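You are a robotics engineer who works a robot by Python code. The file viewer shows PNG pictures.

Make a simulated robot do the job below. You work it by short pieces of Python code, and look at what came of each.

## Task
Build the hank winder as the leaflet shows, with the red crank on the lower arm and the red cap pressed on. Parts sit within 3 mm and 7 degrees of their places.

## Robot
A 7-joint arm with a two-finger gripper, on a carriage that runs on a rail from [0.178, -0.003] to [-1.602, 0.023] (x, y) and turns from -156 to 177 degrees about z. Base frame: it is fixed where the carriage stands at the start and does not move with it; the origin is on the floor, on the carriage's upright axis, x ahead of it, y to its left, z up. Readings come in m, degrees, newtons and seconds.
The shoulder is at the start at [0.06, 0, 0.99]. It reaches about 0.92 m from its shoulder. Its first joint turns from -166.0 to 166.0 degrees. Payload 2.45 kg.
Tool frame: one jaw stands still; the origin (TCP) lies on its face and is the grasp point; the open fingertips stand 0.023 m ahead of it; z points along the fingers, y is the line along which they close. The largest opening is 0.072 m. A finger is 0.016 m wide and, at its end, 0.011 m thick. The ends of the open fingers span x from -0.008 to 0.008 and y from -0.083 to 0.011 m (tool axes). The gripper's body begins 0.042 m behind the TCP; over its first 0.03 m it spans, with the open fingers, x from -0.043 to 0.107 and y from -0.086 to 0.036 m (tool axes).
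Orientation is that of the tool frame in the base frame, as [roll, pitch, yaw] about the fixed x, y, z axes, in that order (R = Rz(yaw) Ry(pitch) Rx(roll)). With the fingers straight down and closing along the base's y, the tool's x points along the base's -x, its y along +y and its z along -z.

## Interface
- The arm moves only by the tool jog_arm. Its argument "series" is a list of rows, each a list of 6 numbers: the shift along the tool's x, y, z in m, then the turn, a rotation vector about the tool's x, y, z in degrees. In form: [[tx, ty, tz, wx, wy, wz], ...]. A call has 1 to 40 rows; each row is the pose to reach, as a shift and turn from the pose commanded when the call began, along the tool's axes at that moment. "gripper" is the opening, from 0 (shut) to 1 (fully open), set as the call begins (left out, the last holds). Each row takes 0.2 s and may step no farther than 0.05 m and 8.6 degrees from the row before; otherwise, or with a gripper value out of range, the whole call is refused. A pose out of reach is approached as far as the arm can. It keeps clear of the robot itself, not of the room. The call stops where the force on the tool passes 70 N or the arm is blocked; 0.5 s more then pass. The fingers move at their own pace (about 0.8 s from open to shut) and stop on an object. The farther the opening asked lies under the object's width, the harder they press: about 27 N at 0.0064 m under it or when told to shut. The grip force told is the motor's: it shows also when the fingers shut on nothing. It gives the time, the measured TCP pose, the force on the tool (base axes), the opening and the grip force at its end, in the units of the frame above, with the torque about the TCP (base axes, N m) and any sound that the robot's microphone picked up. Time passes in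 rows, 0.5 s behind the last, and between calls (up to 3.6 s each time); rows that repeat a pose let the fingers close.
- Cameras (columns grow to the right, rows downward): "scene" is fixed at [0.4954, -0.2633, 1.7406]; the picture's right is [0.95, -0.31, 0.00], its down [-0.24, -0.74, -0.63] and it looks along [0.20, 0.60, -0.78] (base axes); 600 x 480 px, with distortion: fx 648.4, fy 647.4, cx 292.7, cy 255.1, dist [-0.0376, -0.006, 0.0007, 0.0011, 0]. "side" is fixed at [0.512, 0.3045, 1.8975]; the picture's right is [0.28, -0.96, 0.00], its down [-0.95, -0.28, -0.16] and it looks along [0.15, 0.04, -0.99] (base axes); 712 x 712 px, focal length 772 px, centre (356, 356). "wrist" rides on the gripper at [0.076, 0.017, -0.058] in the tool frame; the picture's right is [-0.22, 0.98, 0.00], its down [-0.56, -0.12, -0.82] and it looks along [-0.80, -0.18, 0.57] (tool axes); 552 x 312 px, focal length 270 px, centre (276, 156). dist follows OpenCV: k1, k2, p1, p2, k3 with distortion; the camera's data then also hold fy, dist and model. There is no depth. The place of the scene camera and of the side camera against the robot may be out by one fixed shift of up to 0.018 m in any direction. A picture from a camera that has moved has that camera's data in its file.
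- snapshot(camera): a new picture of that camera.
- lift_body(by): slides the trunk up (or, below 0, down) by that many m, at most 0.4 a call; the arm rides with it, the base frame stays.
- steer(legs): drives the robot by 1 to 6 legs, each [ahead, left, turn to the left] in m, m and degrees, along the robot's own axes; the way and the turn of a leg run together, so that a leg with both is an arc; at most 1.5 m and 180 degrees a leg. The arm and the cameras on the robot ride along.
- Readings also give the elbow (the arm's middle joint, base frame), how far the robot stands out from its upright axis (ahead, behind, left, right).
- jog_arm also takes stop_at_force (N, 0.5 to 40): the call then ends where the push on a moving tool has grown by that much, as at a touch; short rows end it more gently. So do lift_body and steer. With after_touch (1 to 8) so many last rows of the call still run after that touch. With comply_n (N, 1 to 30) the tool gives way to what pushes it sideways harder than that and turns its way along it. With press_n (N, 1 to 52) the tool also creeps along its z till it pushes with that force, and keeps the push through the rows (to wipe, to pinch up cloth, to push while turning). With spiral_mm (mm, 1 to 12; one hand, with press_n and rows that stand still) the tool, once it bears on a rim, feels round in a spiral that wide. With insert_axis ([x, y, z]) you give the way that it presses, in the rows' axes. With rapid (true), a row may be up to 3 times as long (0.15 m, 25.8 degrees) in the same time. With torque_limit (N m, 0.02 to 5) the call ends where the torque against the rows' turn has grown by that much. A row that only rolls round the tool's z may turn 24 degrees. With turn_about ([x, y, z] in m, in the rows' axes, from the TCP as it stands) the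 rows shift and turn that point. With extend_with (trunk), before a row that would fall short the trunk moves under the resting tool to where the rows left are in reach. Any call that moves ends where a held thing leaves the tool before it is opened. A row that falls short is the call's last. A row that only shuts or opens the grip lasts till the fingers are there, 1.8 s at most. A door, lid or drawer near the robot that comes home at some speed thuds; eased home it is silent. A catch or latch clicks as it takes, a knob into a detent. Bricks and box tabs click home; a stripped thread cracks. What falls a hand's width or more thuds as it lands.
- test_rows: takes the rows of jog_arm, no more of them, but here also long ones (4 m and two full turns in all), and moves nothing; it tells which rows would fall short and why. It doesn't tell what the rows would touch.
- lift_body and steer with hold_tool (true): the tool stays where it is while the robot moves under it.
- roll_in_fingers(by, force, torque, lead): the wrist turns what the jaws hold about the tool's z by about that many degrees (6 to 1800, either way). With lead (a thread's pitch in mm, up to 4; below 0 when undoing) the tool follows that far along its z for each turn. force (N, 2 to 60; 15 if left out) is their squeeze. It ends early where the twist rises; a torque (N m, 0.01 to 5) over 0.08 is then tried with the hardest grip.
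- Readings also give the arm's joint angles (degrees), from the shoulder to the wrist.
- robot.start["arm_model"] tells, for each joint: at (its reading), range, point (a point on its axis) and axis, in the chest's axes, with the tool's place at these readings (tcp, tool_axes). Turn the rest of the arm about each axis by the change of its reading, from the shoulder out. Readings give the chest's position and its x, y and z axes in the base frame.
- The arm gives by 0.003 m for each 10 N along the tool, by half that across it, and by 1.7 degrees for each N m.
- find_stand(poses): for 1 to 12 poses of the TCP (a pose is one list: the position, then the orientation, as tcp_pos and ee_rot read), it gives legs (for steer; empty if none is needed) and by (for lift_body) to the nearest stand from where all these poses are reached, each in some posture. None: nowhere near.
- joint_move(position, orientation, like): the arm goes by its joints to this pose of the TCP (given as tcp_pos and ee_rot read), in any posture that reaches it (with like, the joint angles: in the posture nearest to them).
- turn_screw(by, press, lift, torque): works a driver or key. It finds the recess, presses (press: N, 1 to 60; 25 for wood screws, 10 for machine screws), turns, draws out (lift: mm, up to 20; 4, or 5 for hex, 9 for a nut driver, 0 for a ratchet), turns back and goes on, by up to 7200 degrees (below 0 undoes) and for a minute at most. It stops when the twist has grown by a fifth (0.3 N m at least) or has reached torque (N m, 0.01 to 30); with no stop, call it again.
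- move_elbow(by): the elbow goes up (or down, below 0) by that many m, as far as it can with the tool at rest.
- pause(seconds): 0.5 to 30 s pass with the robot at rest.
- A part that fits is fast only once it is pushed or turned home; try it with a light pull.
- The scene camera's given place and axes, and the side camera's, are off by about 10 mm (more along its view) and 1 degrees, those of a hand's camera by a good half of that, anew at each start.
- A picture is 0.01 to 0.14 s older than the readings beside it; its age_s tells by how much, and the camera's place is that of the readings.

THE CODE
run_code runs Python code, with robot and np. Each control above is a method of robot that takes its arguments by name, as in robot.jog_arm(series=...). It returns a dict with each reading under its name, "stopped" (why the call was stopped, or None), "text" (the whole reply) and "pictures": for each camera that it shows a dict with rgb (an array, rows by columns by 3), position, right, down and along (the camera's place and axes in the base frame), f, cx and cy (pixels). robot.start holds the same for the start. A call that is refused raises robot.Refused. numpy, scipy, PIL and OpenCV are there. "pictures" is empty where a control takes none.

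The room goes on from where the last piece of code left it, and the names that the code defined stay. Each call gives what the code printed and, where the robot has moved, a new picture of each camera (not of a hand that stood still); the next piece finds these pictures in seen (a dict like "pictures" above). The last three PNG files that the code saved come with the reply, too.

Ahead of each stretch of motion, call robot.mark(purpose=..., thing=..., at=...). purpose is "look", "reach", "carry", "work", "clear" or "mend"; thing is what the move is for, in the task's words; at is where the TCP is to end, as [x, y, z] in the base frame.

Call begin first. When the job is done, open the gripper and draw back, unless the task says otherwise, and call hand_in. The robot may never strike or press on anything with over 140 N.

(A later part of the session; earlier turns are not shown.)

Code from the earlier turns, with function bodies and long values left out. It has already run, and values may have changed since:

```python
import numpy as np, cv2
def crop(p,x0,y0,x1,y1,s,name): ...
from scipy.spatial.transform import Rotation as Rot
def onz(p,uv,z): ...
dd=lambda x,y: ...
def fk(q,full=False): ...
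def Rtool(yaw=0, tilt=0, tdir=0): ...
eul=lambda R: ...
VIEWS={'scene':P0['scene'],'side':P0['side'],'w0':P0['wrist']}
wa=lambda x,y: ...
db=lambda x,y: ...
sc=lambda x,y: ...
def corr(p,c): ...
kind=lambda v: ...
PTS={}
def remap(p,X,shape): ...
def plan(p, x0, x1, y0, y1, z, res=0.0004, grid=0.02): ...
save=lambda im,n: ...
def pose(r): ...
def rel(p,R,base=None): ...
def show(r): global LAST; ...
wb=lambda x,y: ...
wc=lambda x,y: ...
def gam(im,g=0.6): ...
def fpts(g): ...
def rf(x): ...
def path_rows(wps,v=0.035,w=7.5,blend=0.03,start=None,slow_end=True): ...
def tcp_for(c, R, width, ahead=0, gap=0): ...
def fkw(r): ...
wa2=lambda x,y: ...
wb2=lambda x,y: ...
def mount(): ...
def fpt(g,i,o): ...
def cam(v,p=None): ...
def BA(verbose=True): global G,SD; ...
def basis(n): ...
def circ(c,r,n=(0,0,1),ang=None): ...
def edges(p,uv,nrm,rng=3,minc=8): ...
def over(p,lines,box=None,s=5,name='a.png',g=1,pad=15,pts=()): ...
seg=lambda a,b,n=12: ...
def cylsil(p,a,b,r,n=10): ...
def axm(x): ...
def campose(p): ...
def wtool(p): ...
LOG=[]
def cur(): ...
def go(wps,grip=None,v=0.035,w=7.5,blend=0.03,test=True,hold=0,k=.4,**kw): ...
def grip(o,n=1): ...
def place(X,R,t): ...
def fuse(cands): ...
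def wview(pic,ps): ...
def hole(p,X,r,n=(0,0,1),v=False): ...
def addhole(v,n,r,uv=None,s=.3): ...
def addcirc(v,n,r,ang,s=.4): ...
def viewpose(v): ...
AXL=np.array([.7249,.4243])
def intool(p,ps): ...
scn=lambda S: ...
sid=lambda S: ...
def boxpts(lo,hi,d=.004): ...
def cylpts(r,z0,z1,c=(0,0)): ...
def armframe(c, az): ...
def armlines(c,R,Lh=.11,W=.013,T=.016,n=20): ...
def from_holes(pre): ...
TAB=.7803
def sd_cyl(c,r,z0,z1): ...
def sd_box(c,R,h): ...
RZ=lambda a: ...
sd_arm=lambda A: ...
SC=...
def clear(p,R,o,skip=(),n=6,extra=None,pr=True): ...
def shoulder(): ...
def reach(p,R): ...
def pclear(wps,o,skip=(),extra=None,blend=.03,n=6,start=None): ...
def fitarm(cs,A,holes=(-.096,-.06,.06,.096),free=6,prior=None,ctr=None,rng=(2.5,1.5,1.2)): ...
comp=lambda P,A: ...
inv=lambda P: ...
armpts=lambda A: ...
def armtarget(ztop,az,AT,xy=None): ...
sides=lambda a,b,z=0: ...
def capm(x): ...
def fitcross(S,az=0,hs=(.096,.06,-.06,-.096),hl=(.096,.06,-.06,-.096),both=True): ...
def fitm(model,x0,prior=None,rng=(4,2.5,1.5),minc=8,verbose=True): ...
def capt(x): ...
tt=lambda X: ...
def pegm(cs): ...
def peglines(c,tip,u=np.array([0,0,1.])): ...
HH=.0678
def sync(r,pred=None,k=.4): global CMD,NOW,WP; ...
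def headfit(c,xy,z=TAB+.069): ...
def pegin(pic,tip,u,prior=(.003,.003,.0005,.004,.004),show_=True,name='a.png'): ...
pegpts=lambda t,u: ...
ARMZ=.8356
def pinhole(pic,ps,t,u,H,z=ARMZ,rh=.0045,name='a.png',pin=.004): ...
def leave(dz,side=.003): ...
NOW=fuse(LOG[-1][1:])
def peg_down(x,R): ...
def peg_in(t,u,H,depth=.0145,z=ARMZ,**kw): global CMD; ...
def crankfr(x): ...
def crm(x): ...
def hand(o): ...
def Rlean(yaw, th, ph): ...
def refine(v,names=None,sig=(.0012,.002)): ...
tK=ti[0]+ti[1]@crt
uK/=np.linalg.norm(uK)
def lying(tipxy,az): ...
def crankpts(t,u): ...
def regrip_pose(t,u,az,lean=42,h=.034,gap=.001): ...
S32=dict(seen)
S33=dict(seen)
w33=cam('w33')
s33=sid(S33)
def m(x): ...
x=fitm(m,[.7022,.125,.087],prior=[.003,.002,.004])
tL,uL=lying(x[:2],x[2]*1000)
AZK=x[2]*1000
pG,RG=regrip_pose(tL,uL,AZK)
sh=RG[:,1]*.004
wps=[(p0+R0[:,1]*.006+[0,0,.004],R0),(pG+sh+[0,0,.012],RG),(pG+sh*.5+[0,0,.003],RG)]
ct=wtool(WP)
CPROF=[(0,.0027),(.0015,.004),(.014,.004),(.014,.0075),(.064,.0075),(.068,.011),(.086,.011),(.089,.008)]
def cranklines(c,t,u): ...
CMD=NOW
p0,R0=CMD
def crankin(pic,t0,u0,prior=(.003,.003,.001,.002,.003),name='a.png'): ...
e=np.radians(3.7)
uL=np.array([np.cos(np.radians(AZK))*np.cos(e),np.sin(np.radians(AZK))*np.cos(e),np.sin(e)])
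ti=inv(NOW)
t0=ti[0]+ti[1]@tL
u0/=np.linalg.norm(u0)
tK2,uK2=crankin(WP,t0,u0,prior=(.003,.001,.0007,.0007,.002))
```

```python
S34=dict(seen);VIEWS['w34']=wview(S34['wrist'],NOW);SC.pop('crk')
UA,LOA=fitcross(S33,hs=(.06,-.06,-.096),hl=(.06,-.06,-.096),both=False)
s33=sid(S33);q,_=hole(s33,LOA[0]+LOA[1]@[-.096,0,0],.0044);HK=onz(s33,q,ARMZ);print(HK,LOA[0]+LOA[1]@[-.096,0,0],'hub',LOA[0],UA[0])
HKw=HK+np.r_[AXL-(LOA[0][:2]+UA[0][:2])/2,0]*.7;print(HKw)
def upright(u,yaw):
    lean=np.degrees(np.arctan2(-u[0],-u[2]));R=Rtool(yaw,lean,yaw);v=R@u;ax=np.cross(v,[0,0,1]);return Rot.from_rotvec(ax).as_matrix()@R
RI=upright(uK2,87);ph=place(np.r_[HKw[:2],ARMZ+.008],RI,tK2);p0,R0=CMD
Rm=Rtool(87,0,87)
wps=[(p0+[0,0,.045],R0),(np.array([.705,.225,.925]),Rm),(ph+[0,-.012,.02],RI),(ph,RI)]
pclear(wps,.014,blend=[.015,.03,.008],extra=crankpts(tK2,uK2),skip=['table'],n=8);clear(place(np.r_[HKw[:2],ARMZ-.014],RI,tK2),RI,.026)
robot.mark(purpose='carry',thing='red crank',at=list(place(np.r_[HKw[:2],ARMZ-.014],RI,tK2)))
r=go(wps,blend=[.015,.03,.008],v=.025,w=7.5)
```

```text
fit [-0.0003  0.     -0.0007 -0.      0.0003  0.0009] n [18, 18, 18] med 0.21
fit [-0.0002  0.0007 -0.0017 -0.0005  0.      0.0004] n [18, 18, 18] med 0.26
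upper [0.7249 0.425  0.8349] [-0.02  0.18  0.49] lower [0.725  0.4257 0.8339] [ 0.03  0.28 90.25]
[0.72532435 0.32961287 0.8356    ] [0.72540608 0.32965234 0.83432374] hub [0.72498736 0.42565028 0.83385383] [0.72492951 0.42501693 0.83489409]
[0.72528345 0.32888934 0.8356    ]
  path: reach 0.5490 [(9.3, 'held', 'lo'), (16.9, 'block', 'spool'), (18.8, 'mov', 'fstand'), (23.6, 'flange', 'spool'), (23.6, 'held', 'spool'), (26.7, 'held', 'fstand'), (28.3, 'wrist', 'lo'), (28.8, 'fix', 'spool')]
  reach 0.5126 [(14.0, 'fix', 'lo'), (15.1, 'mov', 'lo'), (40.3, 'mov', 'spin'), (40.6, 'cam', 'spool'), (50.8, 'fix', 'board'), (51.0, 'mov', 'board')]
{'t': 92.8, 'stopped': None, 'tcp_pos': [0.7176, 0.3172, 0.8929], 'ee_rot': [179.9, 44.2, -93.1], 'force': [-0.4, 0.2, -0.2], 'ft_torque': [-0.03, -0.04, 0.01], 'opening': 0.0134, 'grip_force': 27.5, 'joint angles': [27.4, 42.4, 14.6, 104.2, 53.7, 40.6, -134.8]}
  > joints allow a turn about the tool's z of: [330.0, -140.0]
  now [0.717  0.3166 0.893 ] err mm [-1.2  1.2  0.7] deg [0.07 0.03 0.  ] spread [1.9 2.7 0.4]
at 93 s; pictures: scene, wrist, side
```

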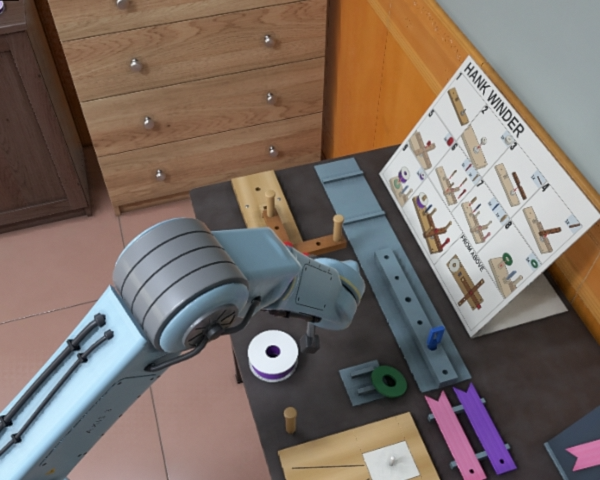

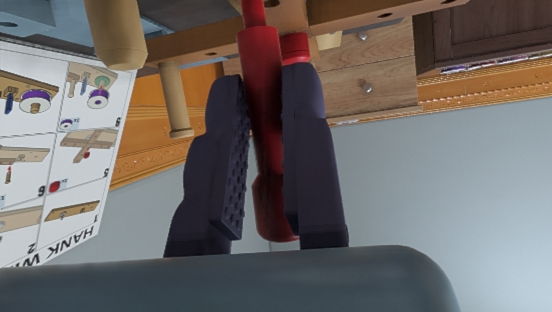

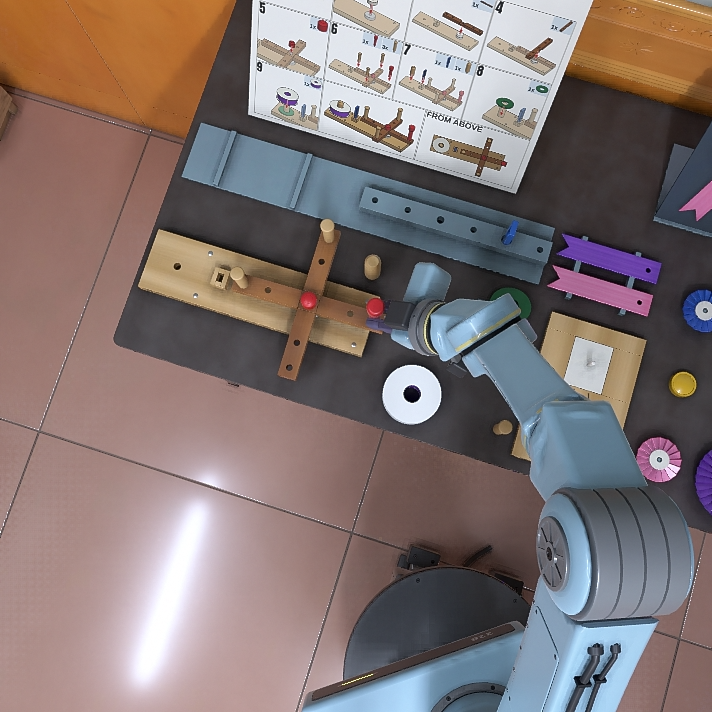

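```python
S35=dict(seen);VIEWS['w35']=wview(S35['wrist'],NOW)
def crank_state(S,ps):
    t,u=crankin(S['wrist'],tK2,uK2,prior=(.002,.0005,.0005,.0007,.002));tw=ps[0]+ps[1]@t;uw=ps[1]@u;print('in hand',((t-tK2)*1e3).round(1),(u-uK2).round(3),'tip',tw.round(4),uw.round(3))
    s=sid(S);hc=tw+uw*.086
    x=fitm(lambda x:[(s,circ(hc+[x[0],x[1],0],.011,ang=np.arange(-30,110,6))),(s,circ(hc+[x[0],x[1],-.018],.011,ang=np.arange(115,200,8)))],[0,0],prior=[.003,.003],rng=(3,2,1.2))
    over(s,[circ(hc+[x[0],x[1],0],.011),circ(hc+[x[0],x[1],-.018],.011)]+armlines(*LOA),box=(345,285,405,340),s=14,name='b.png')
    print('tip by side',(tw+[x[0],x[1],0]).round(4),'hole by side',HK.round(4))
    w=cam('w',wview(S['wrist'],ps));over(w,armlines(*LOA)+armlines(*UA)+[circ([*AXL,z],.011) for z in(.836,.851)],box=(130,0,470,100),s=4.5,g=.7,name='c.png')
    return tw,x
tw,x=crank_state(S35,NOW)
```

```text
fit [-0.0001 -0.0002 -0.0009  0.0004  0.0001] n [6, 3, 6, 6, 7, 8, 8, 8, 3] med 0.61
box (180, 0, 380, 260) scale 4.5
in hand [-0.7  0.2  0.8] [ 0.003 -0.001 -0.003] tip [0.7245 0.3307 0.844 ] [ 0.002 -0.005  1.   ]
fit [0.0004 0.0011] n [23, 11] med 0.3
box (345, 285, 405, 340) scale 14
tip by side [0.7249 0.3317 0.844 ] hole by side [0.7253 0.3296 0.8356]
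box (130, 0, 470, 100) scale 4.5
at 93 s; pictures: a.png, b.png, c.png
```

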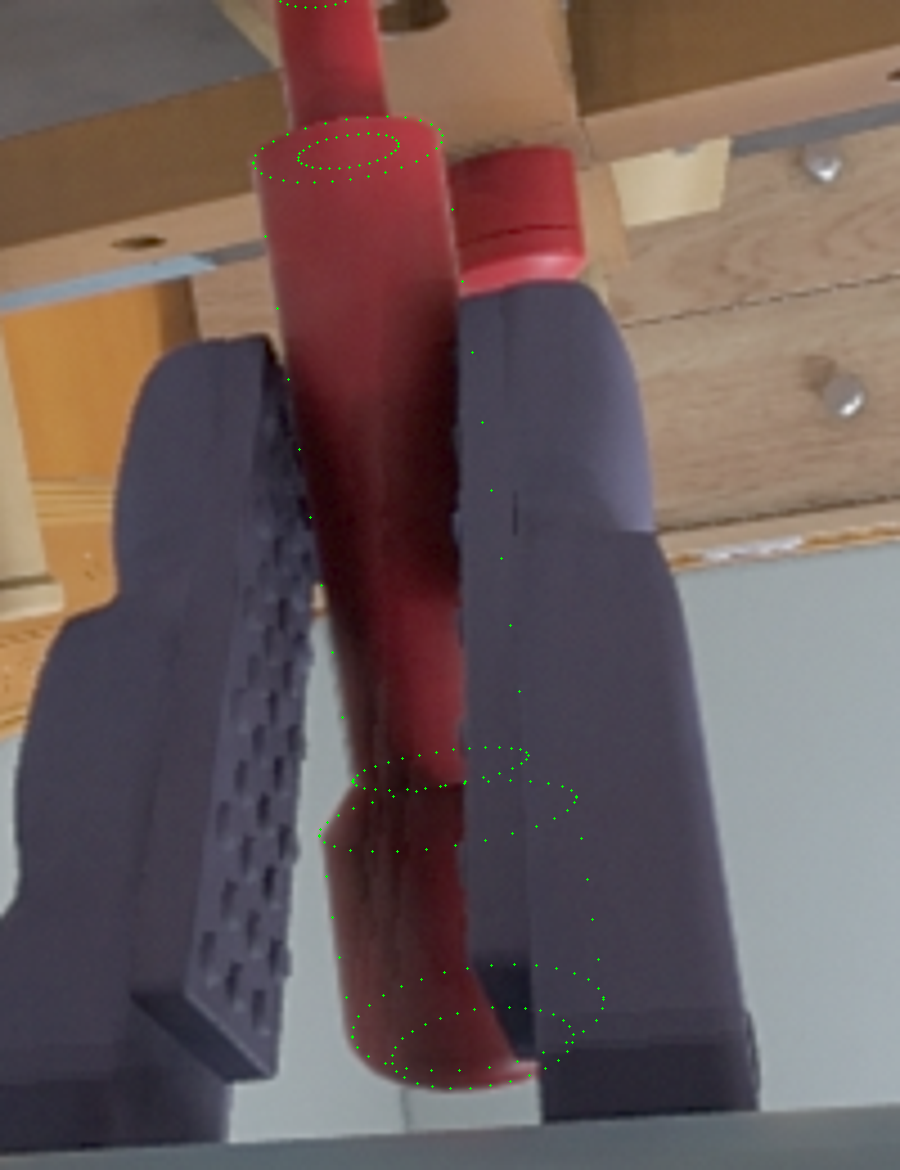

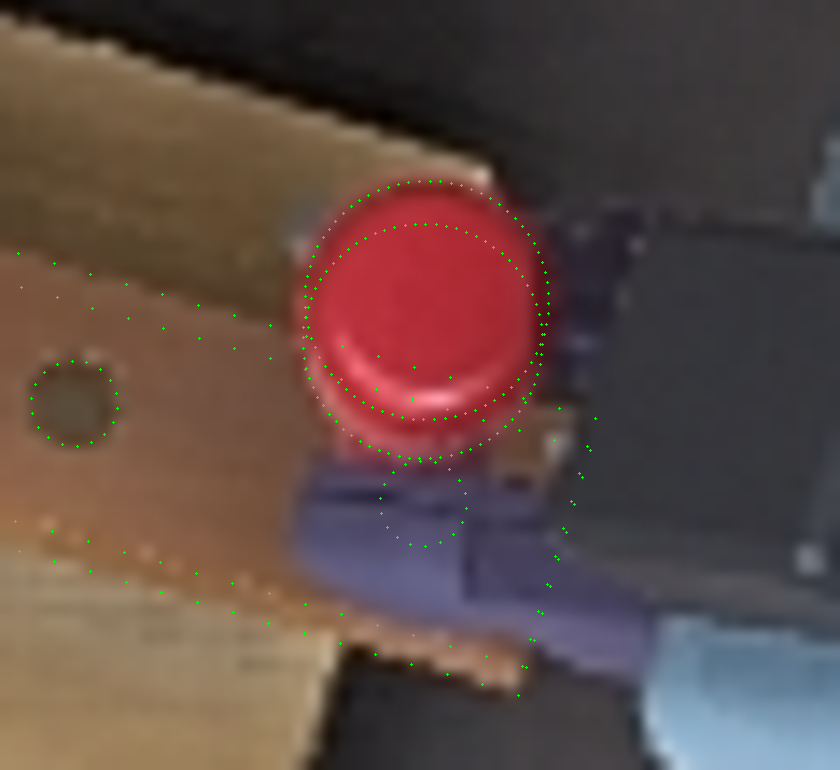

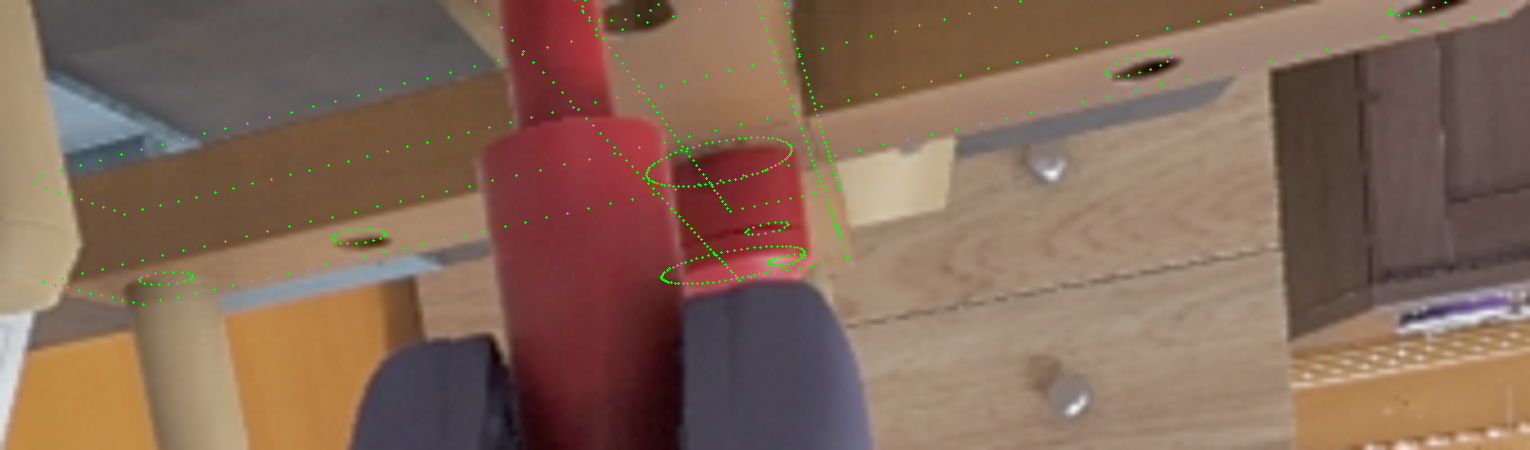

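```python
CMD=NOW;p0,R0=CMD;d=np.array([.0002,-.0016,0])
r=go([(p0+d+[0,0,-.006],R0)],v=.005,k=1)
S={k:robot.snapshot(camera=k)['pictures'][k] for k in('side','wrist')}
tw,x=crank_state(S,NOW)
e=HK[:2]-(tw[:2]+x);e2=HKw[:2]-tw[:2];print(e,e2);e=(e*.65+e2*.35)
if np.hypot(*e)<.002:
    CMD=NOW;p0,R0=CMD
    r=go([(p0+[e[0]*.8,e[1]*.8,-.001],R0),(p0+[e[0]*.8,e[1]*.8,ARMZ-.0145-tw[2]],R0)],v=.004,blend=.0005,stop_at_force=3.5)
    print('tip',NOW[0]+NOW[1]@tK2)
```

```text
{'t': 93.7, 'stopped': None, 'tcp_pos': [0.7184, 0.3148, 0.8865], 'ee_rot': [179.9, 44.2, -93.1], 'force': [-0.6, -0.8, 0.3], 'ft_torque': [-0.04, 0.01, -0.01], 'opening': 0.0134, 'grip_force': 27.0, 'joint angles': [27.8, 43.1, 14.8, 104.2, 54.1, 40.2, -135.5]}
  > joints allow a turn about the tool's z of: [330.0, -140.0]
  now [0.7177 0.3152 0.8867] err mm [ 0.6  0.3 -0.5] deg [-0.01  0.03 -0.02] spread [0.8 1.  1.2]
fit [-0.0001 -0.0002 -0.001   0.0004  0.0002] n [6, 1, 6, 5, 8, 8, 8, 8, 3] med 0.57
box (180, 0, 380, 260) scale 4.5
in hand [-0.7  0.2  0.8] [ 0.003 -0.002 -0.003] tip [0.7251 0.3292 0.8378] [ 0.003 -0.005  1.   ]
fit [0.0005 0.0006] n [24, 11] med 0.25
box (345, 285, 405, 340) scale 14
tip by side [0.7256 0.3298 0.8378] hole by side [0.7253 0.3296 0.8356]
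box (130, 0, 470, 100) scale 4.5
[-0.00026409 -0.00016828] [ 0.00018937 -0.00031551]
{'t': 95.2, 'stopped': None, 'tcp_pos': [0.7183, 0.3144, 0.869], 'ee_rot': [179.8, 44.2, -93.1], 'force': [0.3, 0.8, 0.9], 'ft_torque': [0.03, 0.03, 0.03], 'opening': 0.0134, 'grip_force': 27.2, 'joint angles': [28.5, 45.0, 15.7, 104.3, 55.8, 38.7, -137.7]}
  > joints allow a turn about the tool's z of: [330.0, -140.0]
  now [0.7177 0.3146 0.8703] err mm [ 0.3 -0.6  0.5] deg [0.04 0.02 0.03] spread [1.7 1.6 2.2]
tip [0.72533456 0.32754692 0.82145608]
at 95 s; pictures: scene, wrist, side, a.png, b.png, c.png
```

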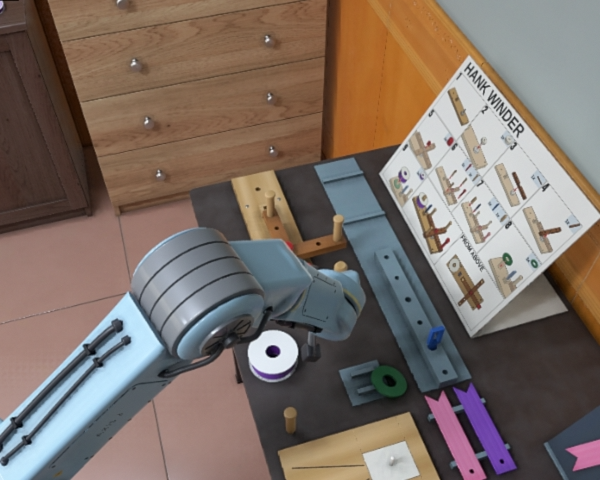

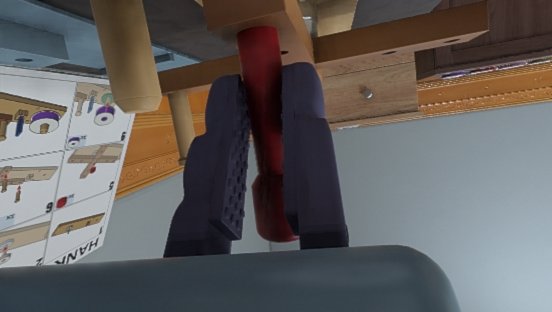

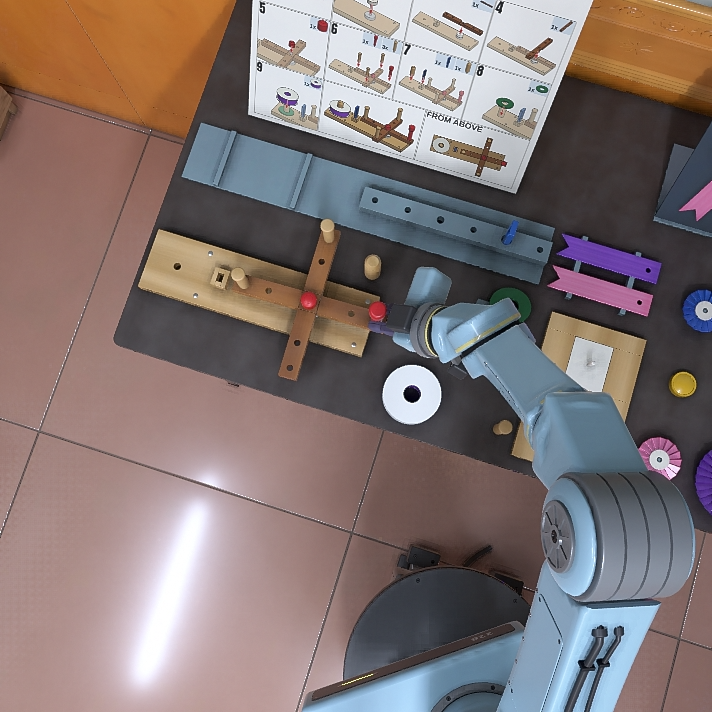

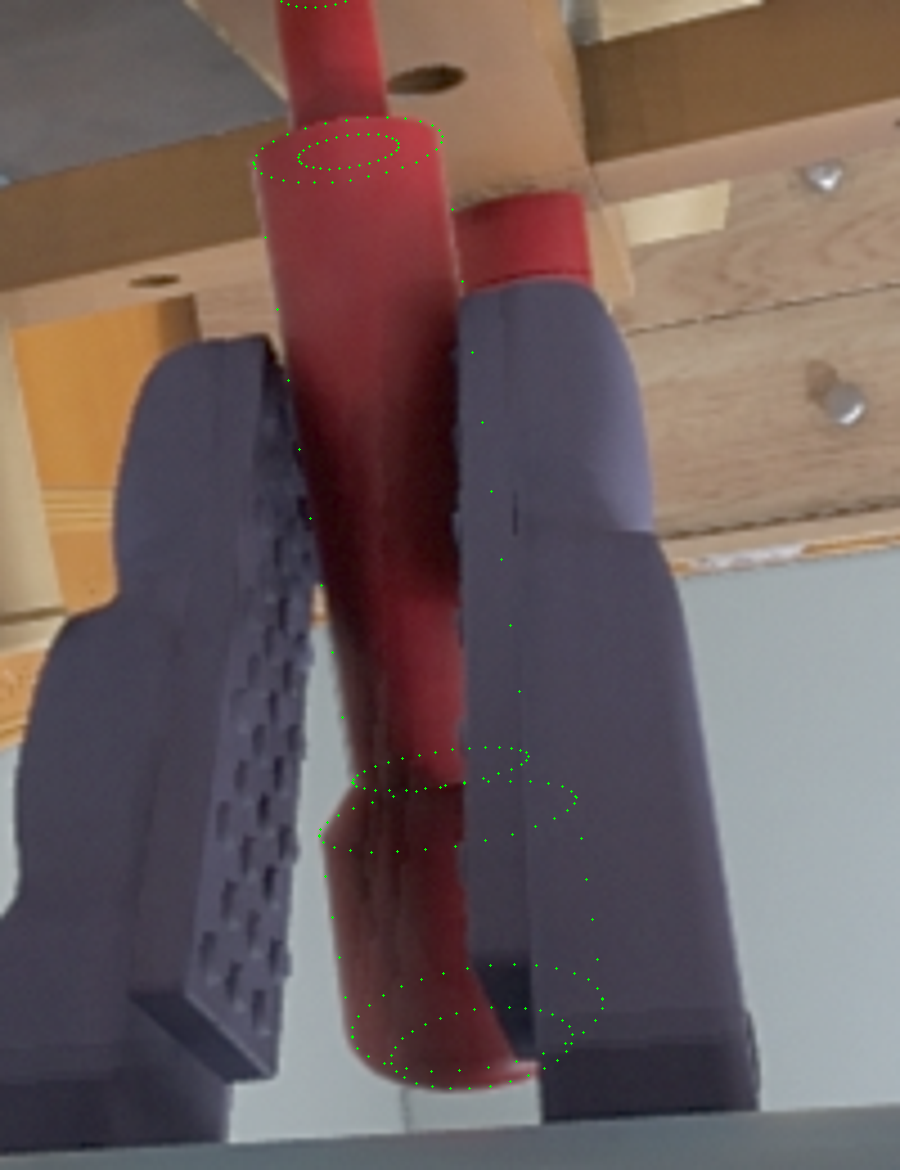

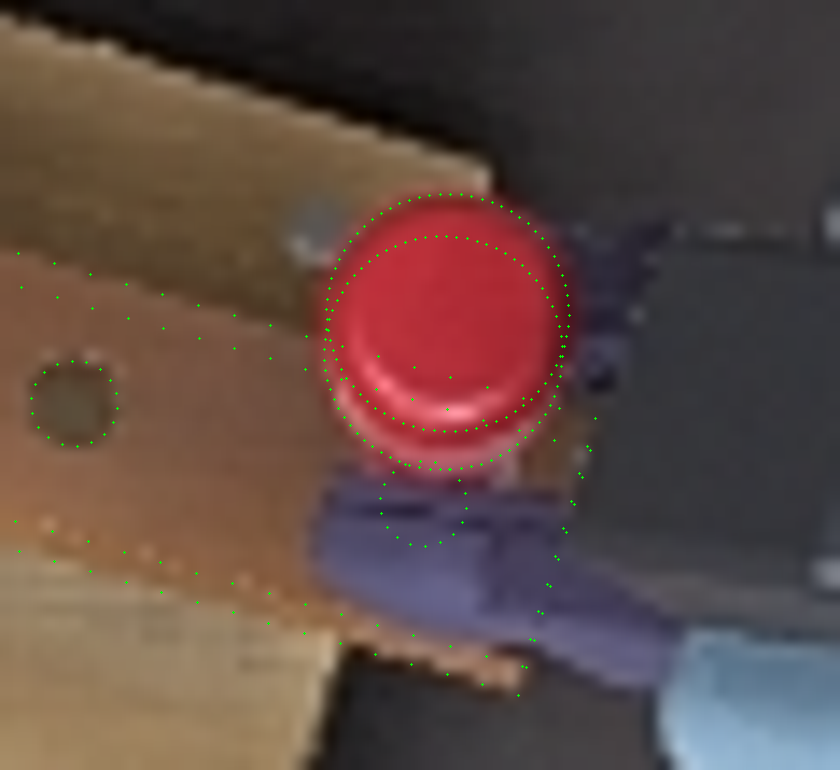

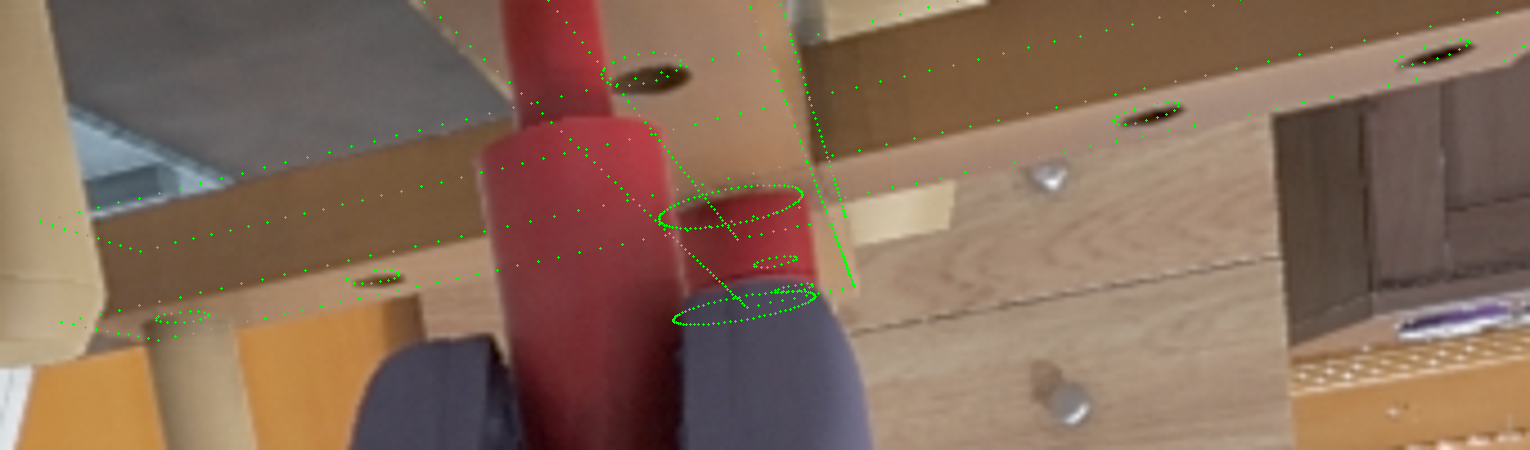

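```python
SC['crank']=sd_cyl([.7253,.329],.011,.885,.911);SC['crankS']=sd_cyl([.7253,.329],.0075,ARMZ,.89)
RP=Rtool(87,7,87);pCp=tcp_for([*PTS['pegC'][:2],TAB+HH],RP,.019,-.017,.0008)
p0,R0=CMD;s_=R0[:,1]*.005
wps=[(p0+s_-R0[:,2]*.003,R0),(p0+s_+[0,-.04,.022],R0),(pCp+RP[:,1]*.003+[.01,.025,.082],RP),(pCp+RP[:,1]*.003+[0,0,.055],RP)]
pclear(wps,.028,blend=[.002,.015,.02],n=8)
robot.mark(purpose='clear',thing='red crank',at=list(wps[1][0]))
grip(.028)
robot.mark(purpose='reach',thing='peg',at=list(pCp))
r=go(wps,blend=[.002,.015,.02],v=.03)
```

```text
path: reach 0.5083 [(3.1, 'fix', 'crankS'), (6.8, 'fix', 'crank'), (9.0, 'mov', 'crankS'), (11.4, 'mov', 'crank'), (14.0, 'fix', 'pegC'), (14.4, 'mov', 'pegC'), (15.5, 'fix', 'lo'), (15.9, 'mov', 'lo')]
{'t': 95.7, 'stopped': None, 'tcp_pos': [0.7183, 0.3144, 0.869], 'ee_rot': [179.8, 44.2, -93.1], 'force': [-0.7, 0.0, -0.2], 'ft_torque': [-0.01, -0.01, 0.01], 'opening': 0.0276, 'grip_force': 0.1, 'joint angles': [28.5, 45.1, 15.7, 104.3, 55.8, 38.7, -137.7]}
  > mean force: [-0.21, 0.01, 0.14]
  > joints allow a turn about the tool's z of: [330.0, -140.0]
  now [0.7177 0.3145 0.8703] err mm [-0.  -0.4 -0. ] deg [0.02 0.05 0.02] spread [1.7 1.7 1.6]
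{'t': 98.2, 'stopped': None, 'tcp_pos': [0.6219, 0.1239, 0.8861], 'ee_rot': [-179.9, 7.1, -93.0], 'force': [0.6, 0.1, 0.6], 'ft_torque': [0.0, 0.0, 0.02], 'opening': 0.0276, 'grip_force': 0.0, 'joint angles': [14.7, 27.6, -13.1, 125.4, 19.0, 33.5, -111.0]}
  > joints allow a turn about the tool's z of: [360.0, -140.0]
  now [0.6212 0.1238 0.8861] err mm [ 1.3 -0.5 -0.2] deg [ 0.07 -0.04 -0.01] spread [2.  0.7 1.4]
at 98 s; pictures: scene, wrist, side
```

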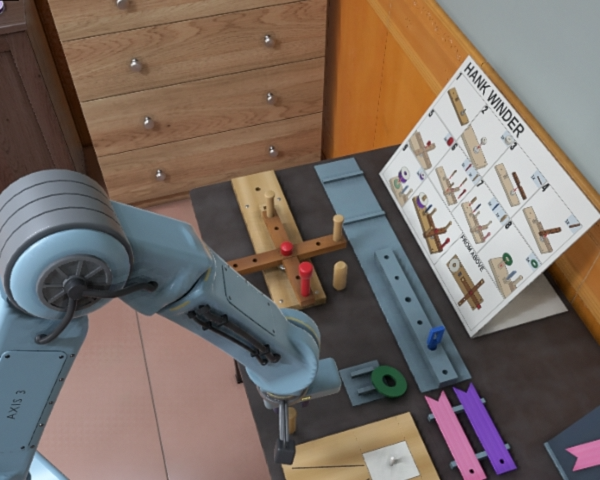

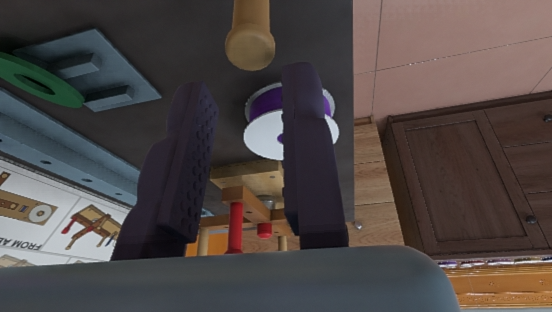

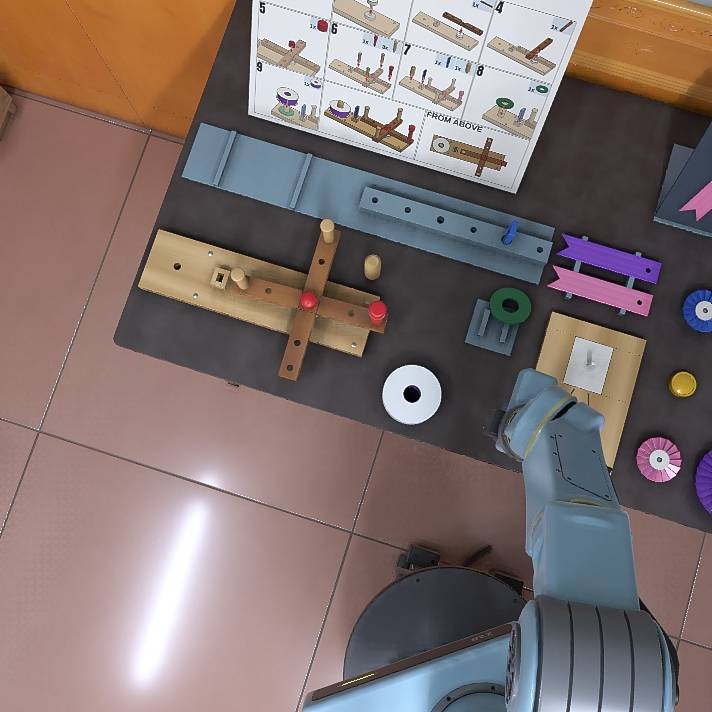

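```python
import inspect
NOW=fuse(LOG[-1][1:]);CMD=NOW
VIEWS['w36']=wview(seen['wrist'],NOW)
print(NOW, PTS['pegC'])
x=headfit(cam('w36'),PTS['pegC'])
print(x)
print(list(SC.keys()))
```

```text
(array([0.62190863, 0.12369396, 0.88606592]), array([[-0.05210836, -0.99861594,  0.00713647],
       [-0.9910153 ,  0.05259058,  0.12297525],
       [-0.12318035, -0.00066431, -0.99238408]])) [0.63377401 0.12146284 0.84893268]
fit [0.6335 0.1208] n [26, 5, 6] med 0.39
[0.63350996 0.12075107]
<lambda> (a, b, n=12)
['table', 'board', 'axle', 'hub', 'sock', 'pegC', 'spin', 'spool', 'lo', 'rack', 'tray', 'rail1', 'rail2', 'guide', 'felt', 'leaflet', 'up', 'capon', 'peg1', 'peg2', 'rosb', 'fstand', 'frails', 'crank', 'crankS']
at 98 s; pictures: none, as the robot has not moved
```

```python
S={'scene':seen['scene'],'side':seen['side']}
UA,LA=fitcross(S,hs=(.06,-.06,-.096),hl=(.06,-.06),both=False)
H=(UA[0]+UA[1]@[-.096,0,0])[:2];print(H)
p=tcp_for([x[0],x[1],TAB+HH],RP,.019,-.017,.0008)
clear(p,RP,.028,skip=('pegC',))
robot.mark(purpose='reach',thing='peg',at=p.tolist())
t,u=peg_down(x,RP);print(t,u)
```

```text
fit [-0.0003 -0.0003 -0.0007 -0.      0.0002  0.0014] n [18, 18, 18] med 0.22
fit [-0.0004 -0.0005 -0.0011 -0.0003 -0.      0.0019] n [18, 18] med 0.19
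upper [0.7249 0.4247 0.8349] [-0.02  0.13  0.79] lower [0.7248 0.4245 0.8345] [-0.01  0.19 91.11]
[0.62890668 0.42333628]
  reach 0.4041 [(23.5, 'mov', 'rosb'), (24.8, 'fix', 'rosb'), (27.1, 'fix', 'table'), (27.1, 'mov', 'table'), (71.2, 'cam', 'rosb'), (72.2, 'block', 'rosb')]
{'t': 99.5, 'stopped': None, 'tcp_pos': [0.6236, 0.1239, 0.829], 'ee_rot': [-179.9, 7.0, -93.0], 'force': [-0.8, 0.1, 0.2], 'ft_torque': [0.01, 0.03, -0.02], 'opening': 0.0276, 'grip_force': 0.0, 'joint angles': [19.8, 34.8, -6.9, 126.3, 26.3, 23.7, -113.7]}
  > joints allow a turn about the tool's z of: [360.0, -140.0]
  now [0.6236 0.1236 0.8307] err mm [ 0.4  0.3 -0.7] deg [ 0.03 -0.07  0.02] spread [0.4 0.4 1.9]
fit [ 0.0009 -0.0005  0.0012 -0.     -0.    ] n [16, 5, 8, 8, 16] med 0.38
box (190, 0, 330, 260) scale 4.5
head in tool [ 0.00092743 -0.00951456 -0.01880956]
{'t': 100.3, 'stopped': None, 'tcp_pos': [0.6236, 0.1239, 0.8291], 'ee_rot': [-179.9, 7.0, -93.0], 'force': [0.7, 0.1, -0.1], 'ft_torque': [0.0, -0.05, 0.01], 'opening': 0.0171, 'grip_force': 26.3, 'joint angles': [19.8, 34.7, -6.9, 126.3, 26.3, 23.7, -113.7]}
  > mean force: [0.12, -0.05, -0.06]
  > joints allow a turn about the tool's z of: [360.0, -140.0]
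  now [0.6237 0.1236 0.831 ] err mm [0.3 0.2 0. ] deg [ 0.03 -0.08  0.01] spread [0.6 0.4 2.2]
fit [ 0.0002 -0.0001 -0.0001 -0.     -0.0012] n [16, 5, 8, 8, 15] med 0.29
box (190, 0, 330, 260) scale 4.5
[ 0.00938528 -0.0092195   0.04852214] [-0.122406    0.01131785 -0.99241558]
at 100 s; pictures: scene, wrist, side, a.png
```

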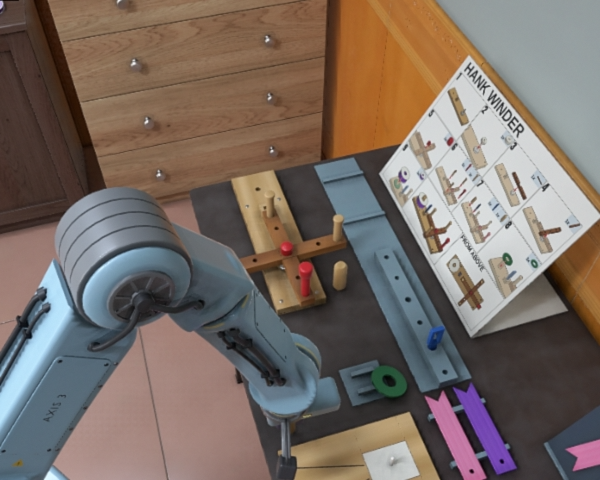

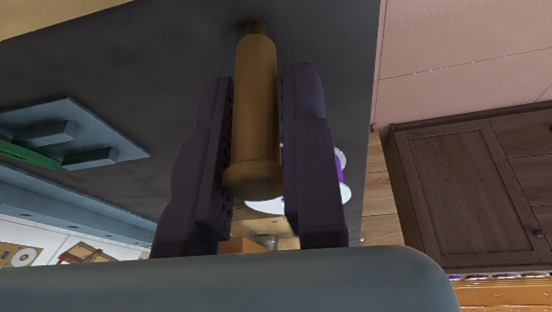

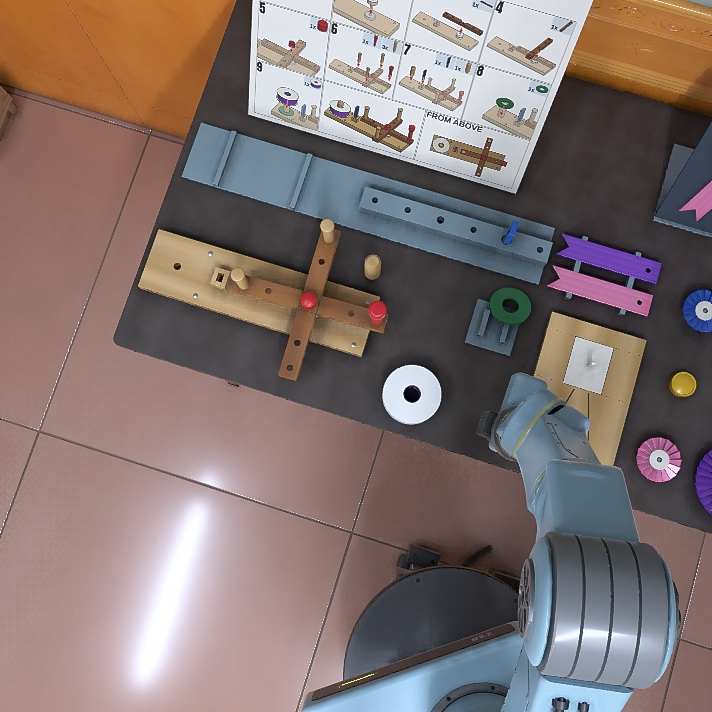

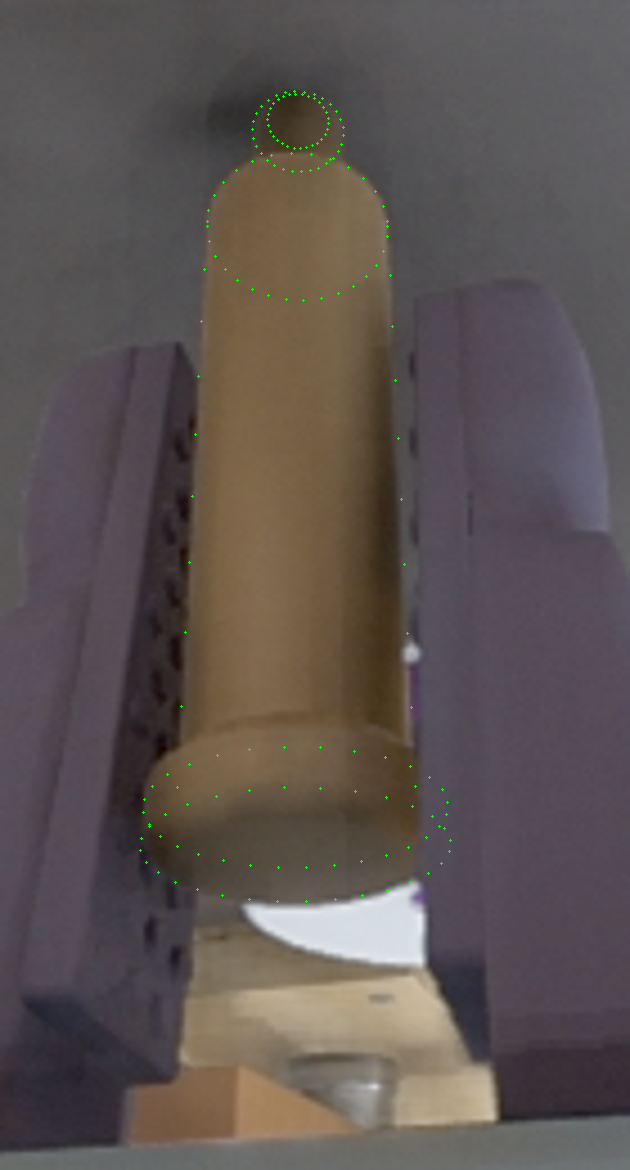

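```python
SC.pop('pegC',None)
Rh=upright(u,87);print(eul(Rh),eul(RP), Rh@u)
ph=place([*H,ARMZ+.008],Rh,t)
p0=NOW[0]
wps=[(p0+[0,0,.012],RP),(p0+[0,.03,.065],RP),(ph+[0,-.04,.014],Rh),(ph+[0,0,.006],Rh),(ph,Rh)]
pclear(wps,.017,skip=(('held','table'),),extra=pegpts(t,u),blend=.02)
```

```text
[179.34662119554807, 7.0309803263382715, -93.07998090353638] [-180.0, 7.00000000000001, -93.00000000000001] [-0.00000024  0.00000001  1.        ]
  path: reach 0.5511 [(8.4, 'held', 'up'), (17.2, 'held', 'rosb'), (25.9, 'mov', 'rosb'), (26.8, 'fix', 'rosb'), (31.2, 'fix', 'table'), (31.2, 'mov', 'table')]
at 100 s; pictures: none, as the robot has not moved
```

```python
ph=place([*H,ARMZ+.008],RP,t)
wps=[(p0+[0,0,.012],RP),(p0+[0,.03,.065],RP),(ph+[0,-.04,.014],RP),(ph+[0,0,.006],RP),(ph,RP)]
robot.mark(purpose='carry',thing='peg',at=(ph-[0,0,.022]).tolist())
r=go(wps,blend=.02)
t2,d=pinhole(WP,NOW,t,u,H);print(d)
```

```text
{'t': 103.2, 'stopped': None, 'tcp_pos': [0.6192, 0.4274, 0.8917], 'ee_rot': [-179.9, 7.0, -93.0], 'force': [-0.7, -0.4, 0.3], 'ft_torque': [0.02, 0.01, 0.02], 'opening': 0.0171, 'grip_force': 26.8, 'joint angles': [-20.2, 41.1, -17.9, 96.0, 12.5, 48.8, -76.1]}
  > joints allow a turn about the tool's z of: [340.0, -150.0]
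  now [0.6195 0.4272 0.8924] err mm [-0.7 -0.  -0.6] deg [ 0.02 -0.1  -0.03] spread [1.9 0.4 0.9]
fit [ 0. -0.] n [14, 9, 9] med 0.17
fit [0.0003 0.0003] n [24] med 0.2
box (215, 0, 295, 70) scale 12
tip [0.6286 0.4233 0.8431] hole [0.6292 0.423  0.8356] tip moved in hand [ 0.  0. -0.]
[ 0.00052533 -0.00036312 -0.00754789]
at 103 s; pictures: scene, wrist, side, a.png
```

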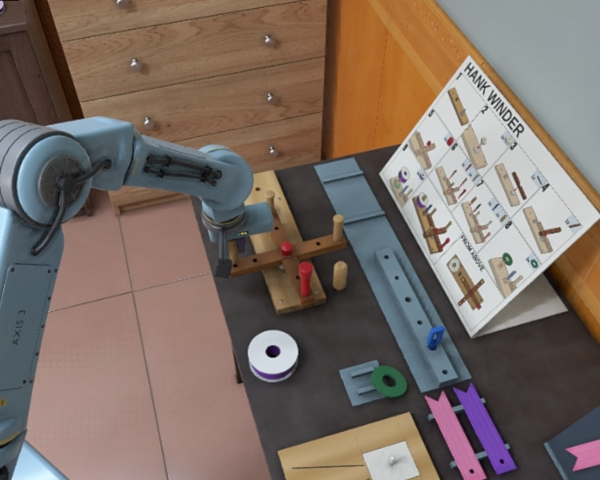

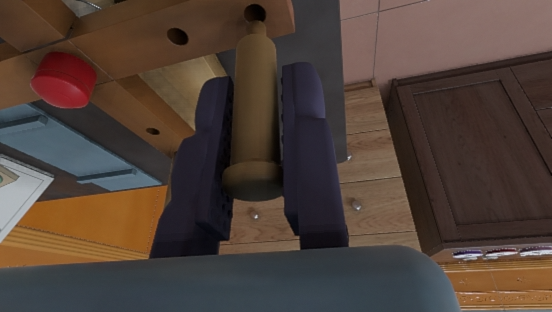

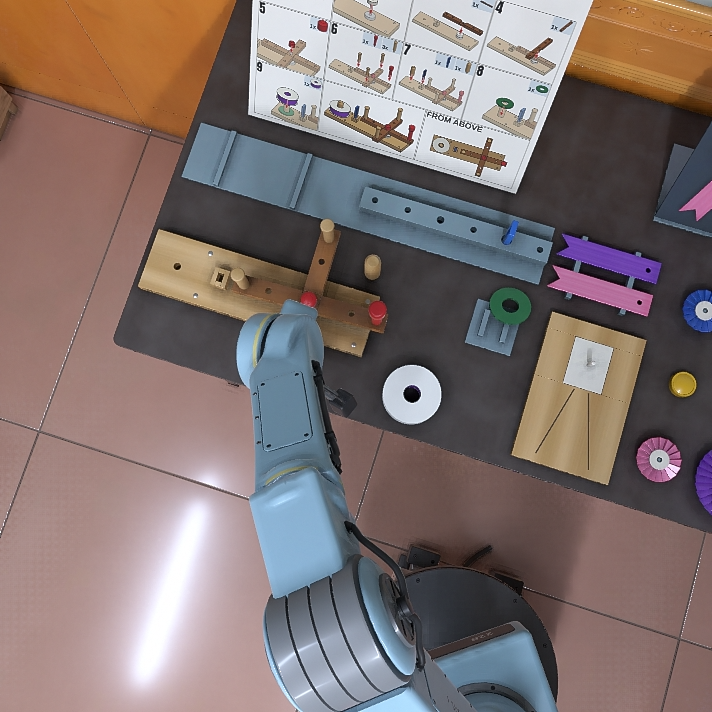

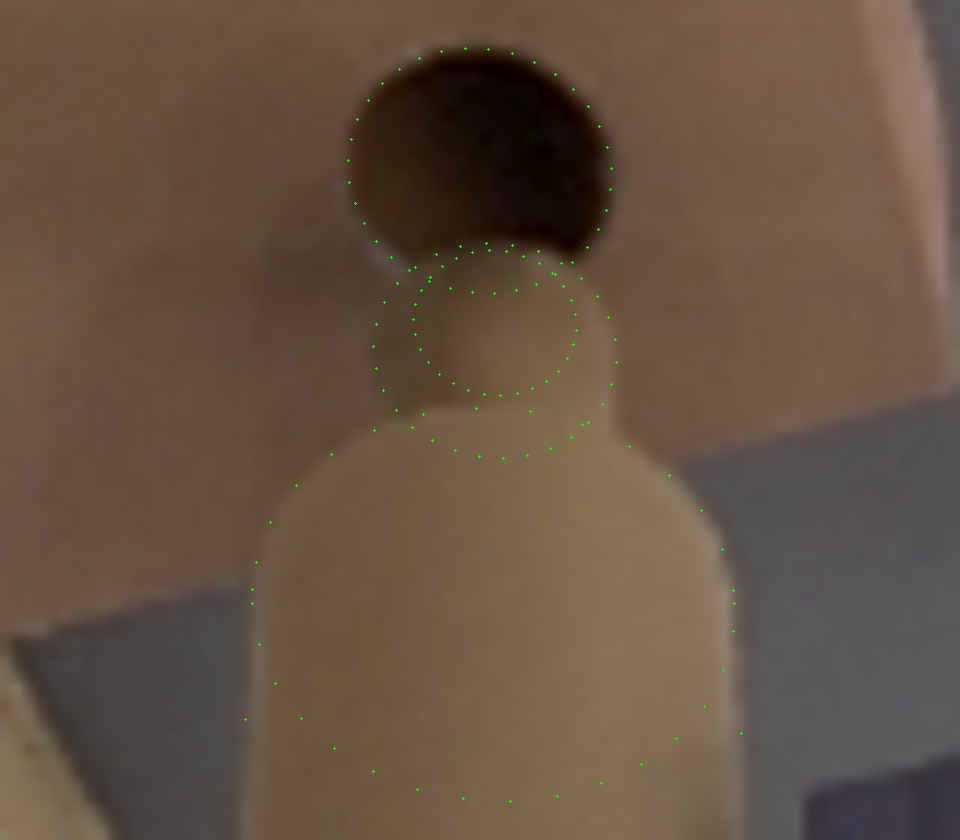

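```python
t=peg_in(t,u,H)
crop(WP,190,0,330,120,7,'a.png')
```

```text
fit [ 0. -0.] n [14, 9, 9] med 0.17
fit [0.0003 0.0003] n [24] med 0.2
box (215, 0, 295, 70) scale 12
tip [0.6286 0.4233 0.8431] hole [0.6292 0.423  0.8356] tip moved in hand [ 0.  0. -0.]
[ 0.00052533 -0.00036312 -0.00754789]
{'t': 104.8, 'stopped': "stopped in row 6: the force on the tool changed by as much as was asked; the commanded pose now lies on the row's line, as far along as the tool got", 'tcp_pos': [0.6198, 0.4274, 0.8794], 'ee_rot': [-179.9, 7.0, -93.0], 'force': [0.4, -0.6, -0.2], 'ft_torque': [-0.03, -0.03, 0.0], 'opening': 0.0171, 'grip_force': 26.9, 'joint angles': [-19.7, 42.2, -17.2, 96.4, 13.4, 47.0, -76.1]}
  > joints allow a turn about the tool's z of: [340.0, -150.0]
  > heard: pop
  > stopped in row 6: the force on the tool changed by as much as was asked; the commanded pose now lies on the row's line, as far along as the tool got
  now [0.6198 0.4274 0.8792] to target mm [-0.1  0.5  8.8]
tip [0.62886914 0.42354243 0.82988838]
at 105 s; pictures: scene, wrist, side, a.png
```

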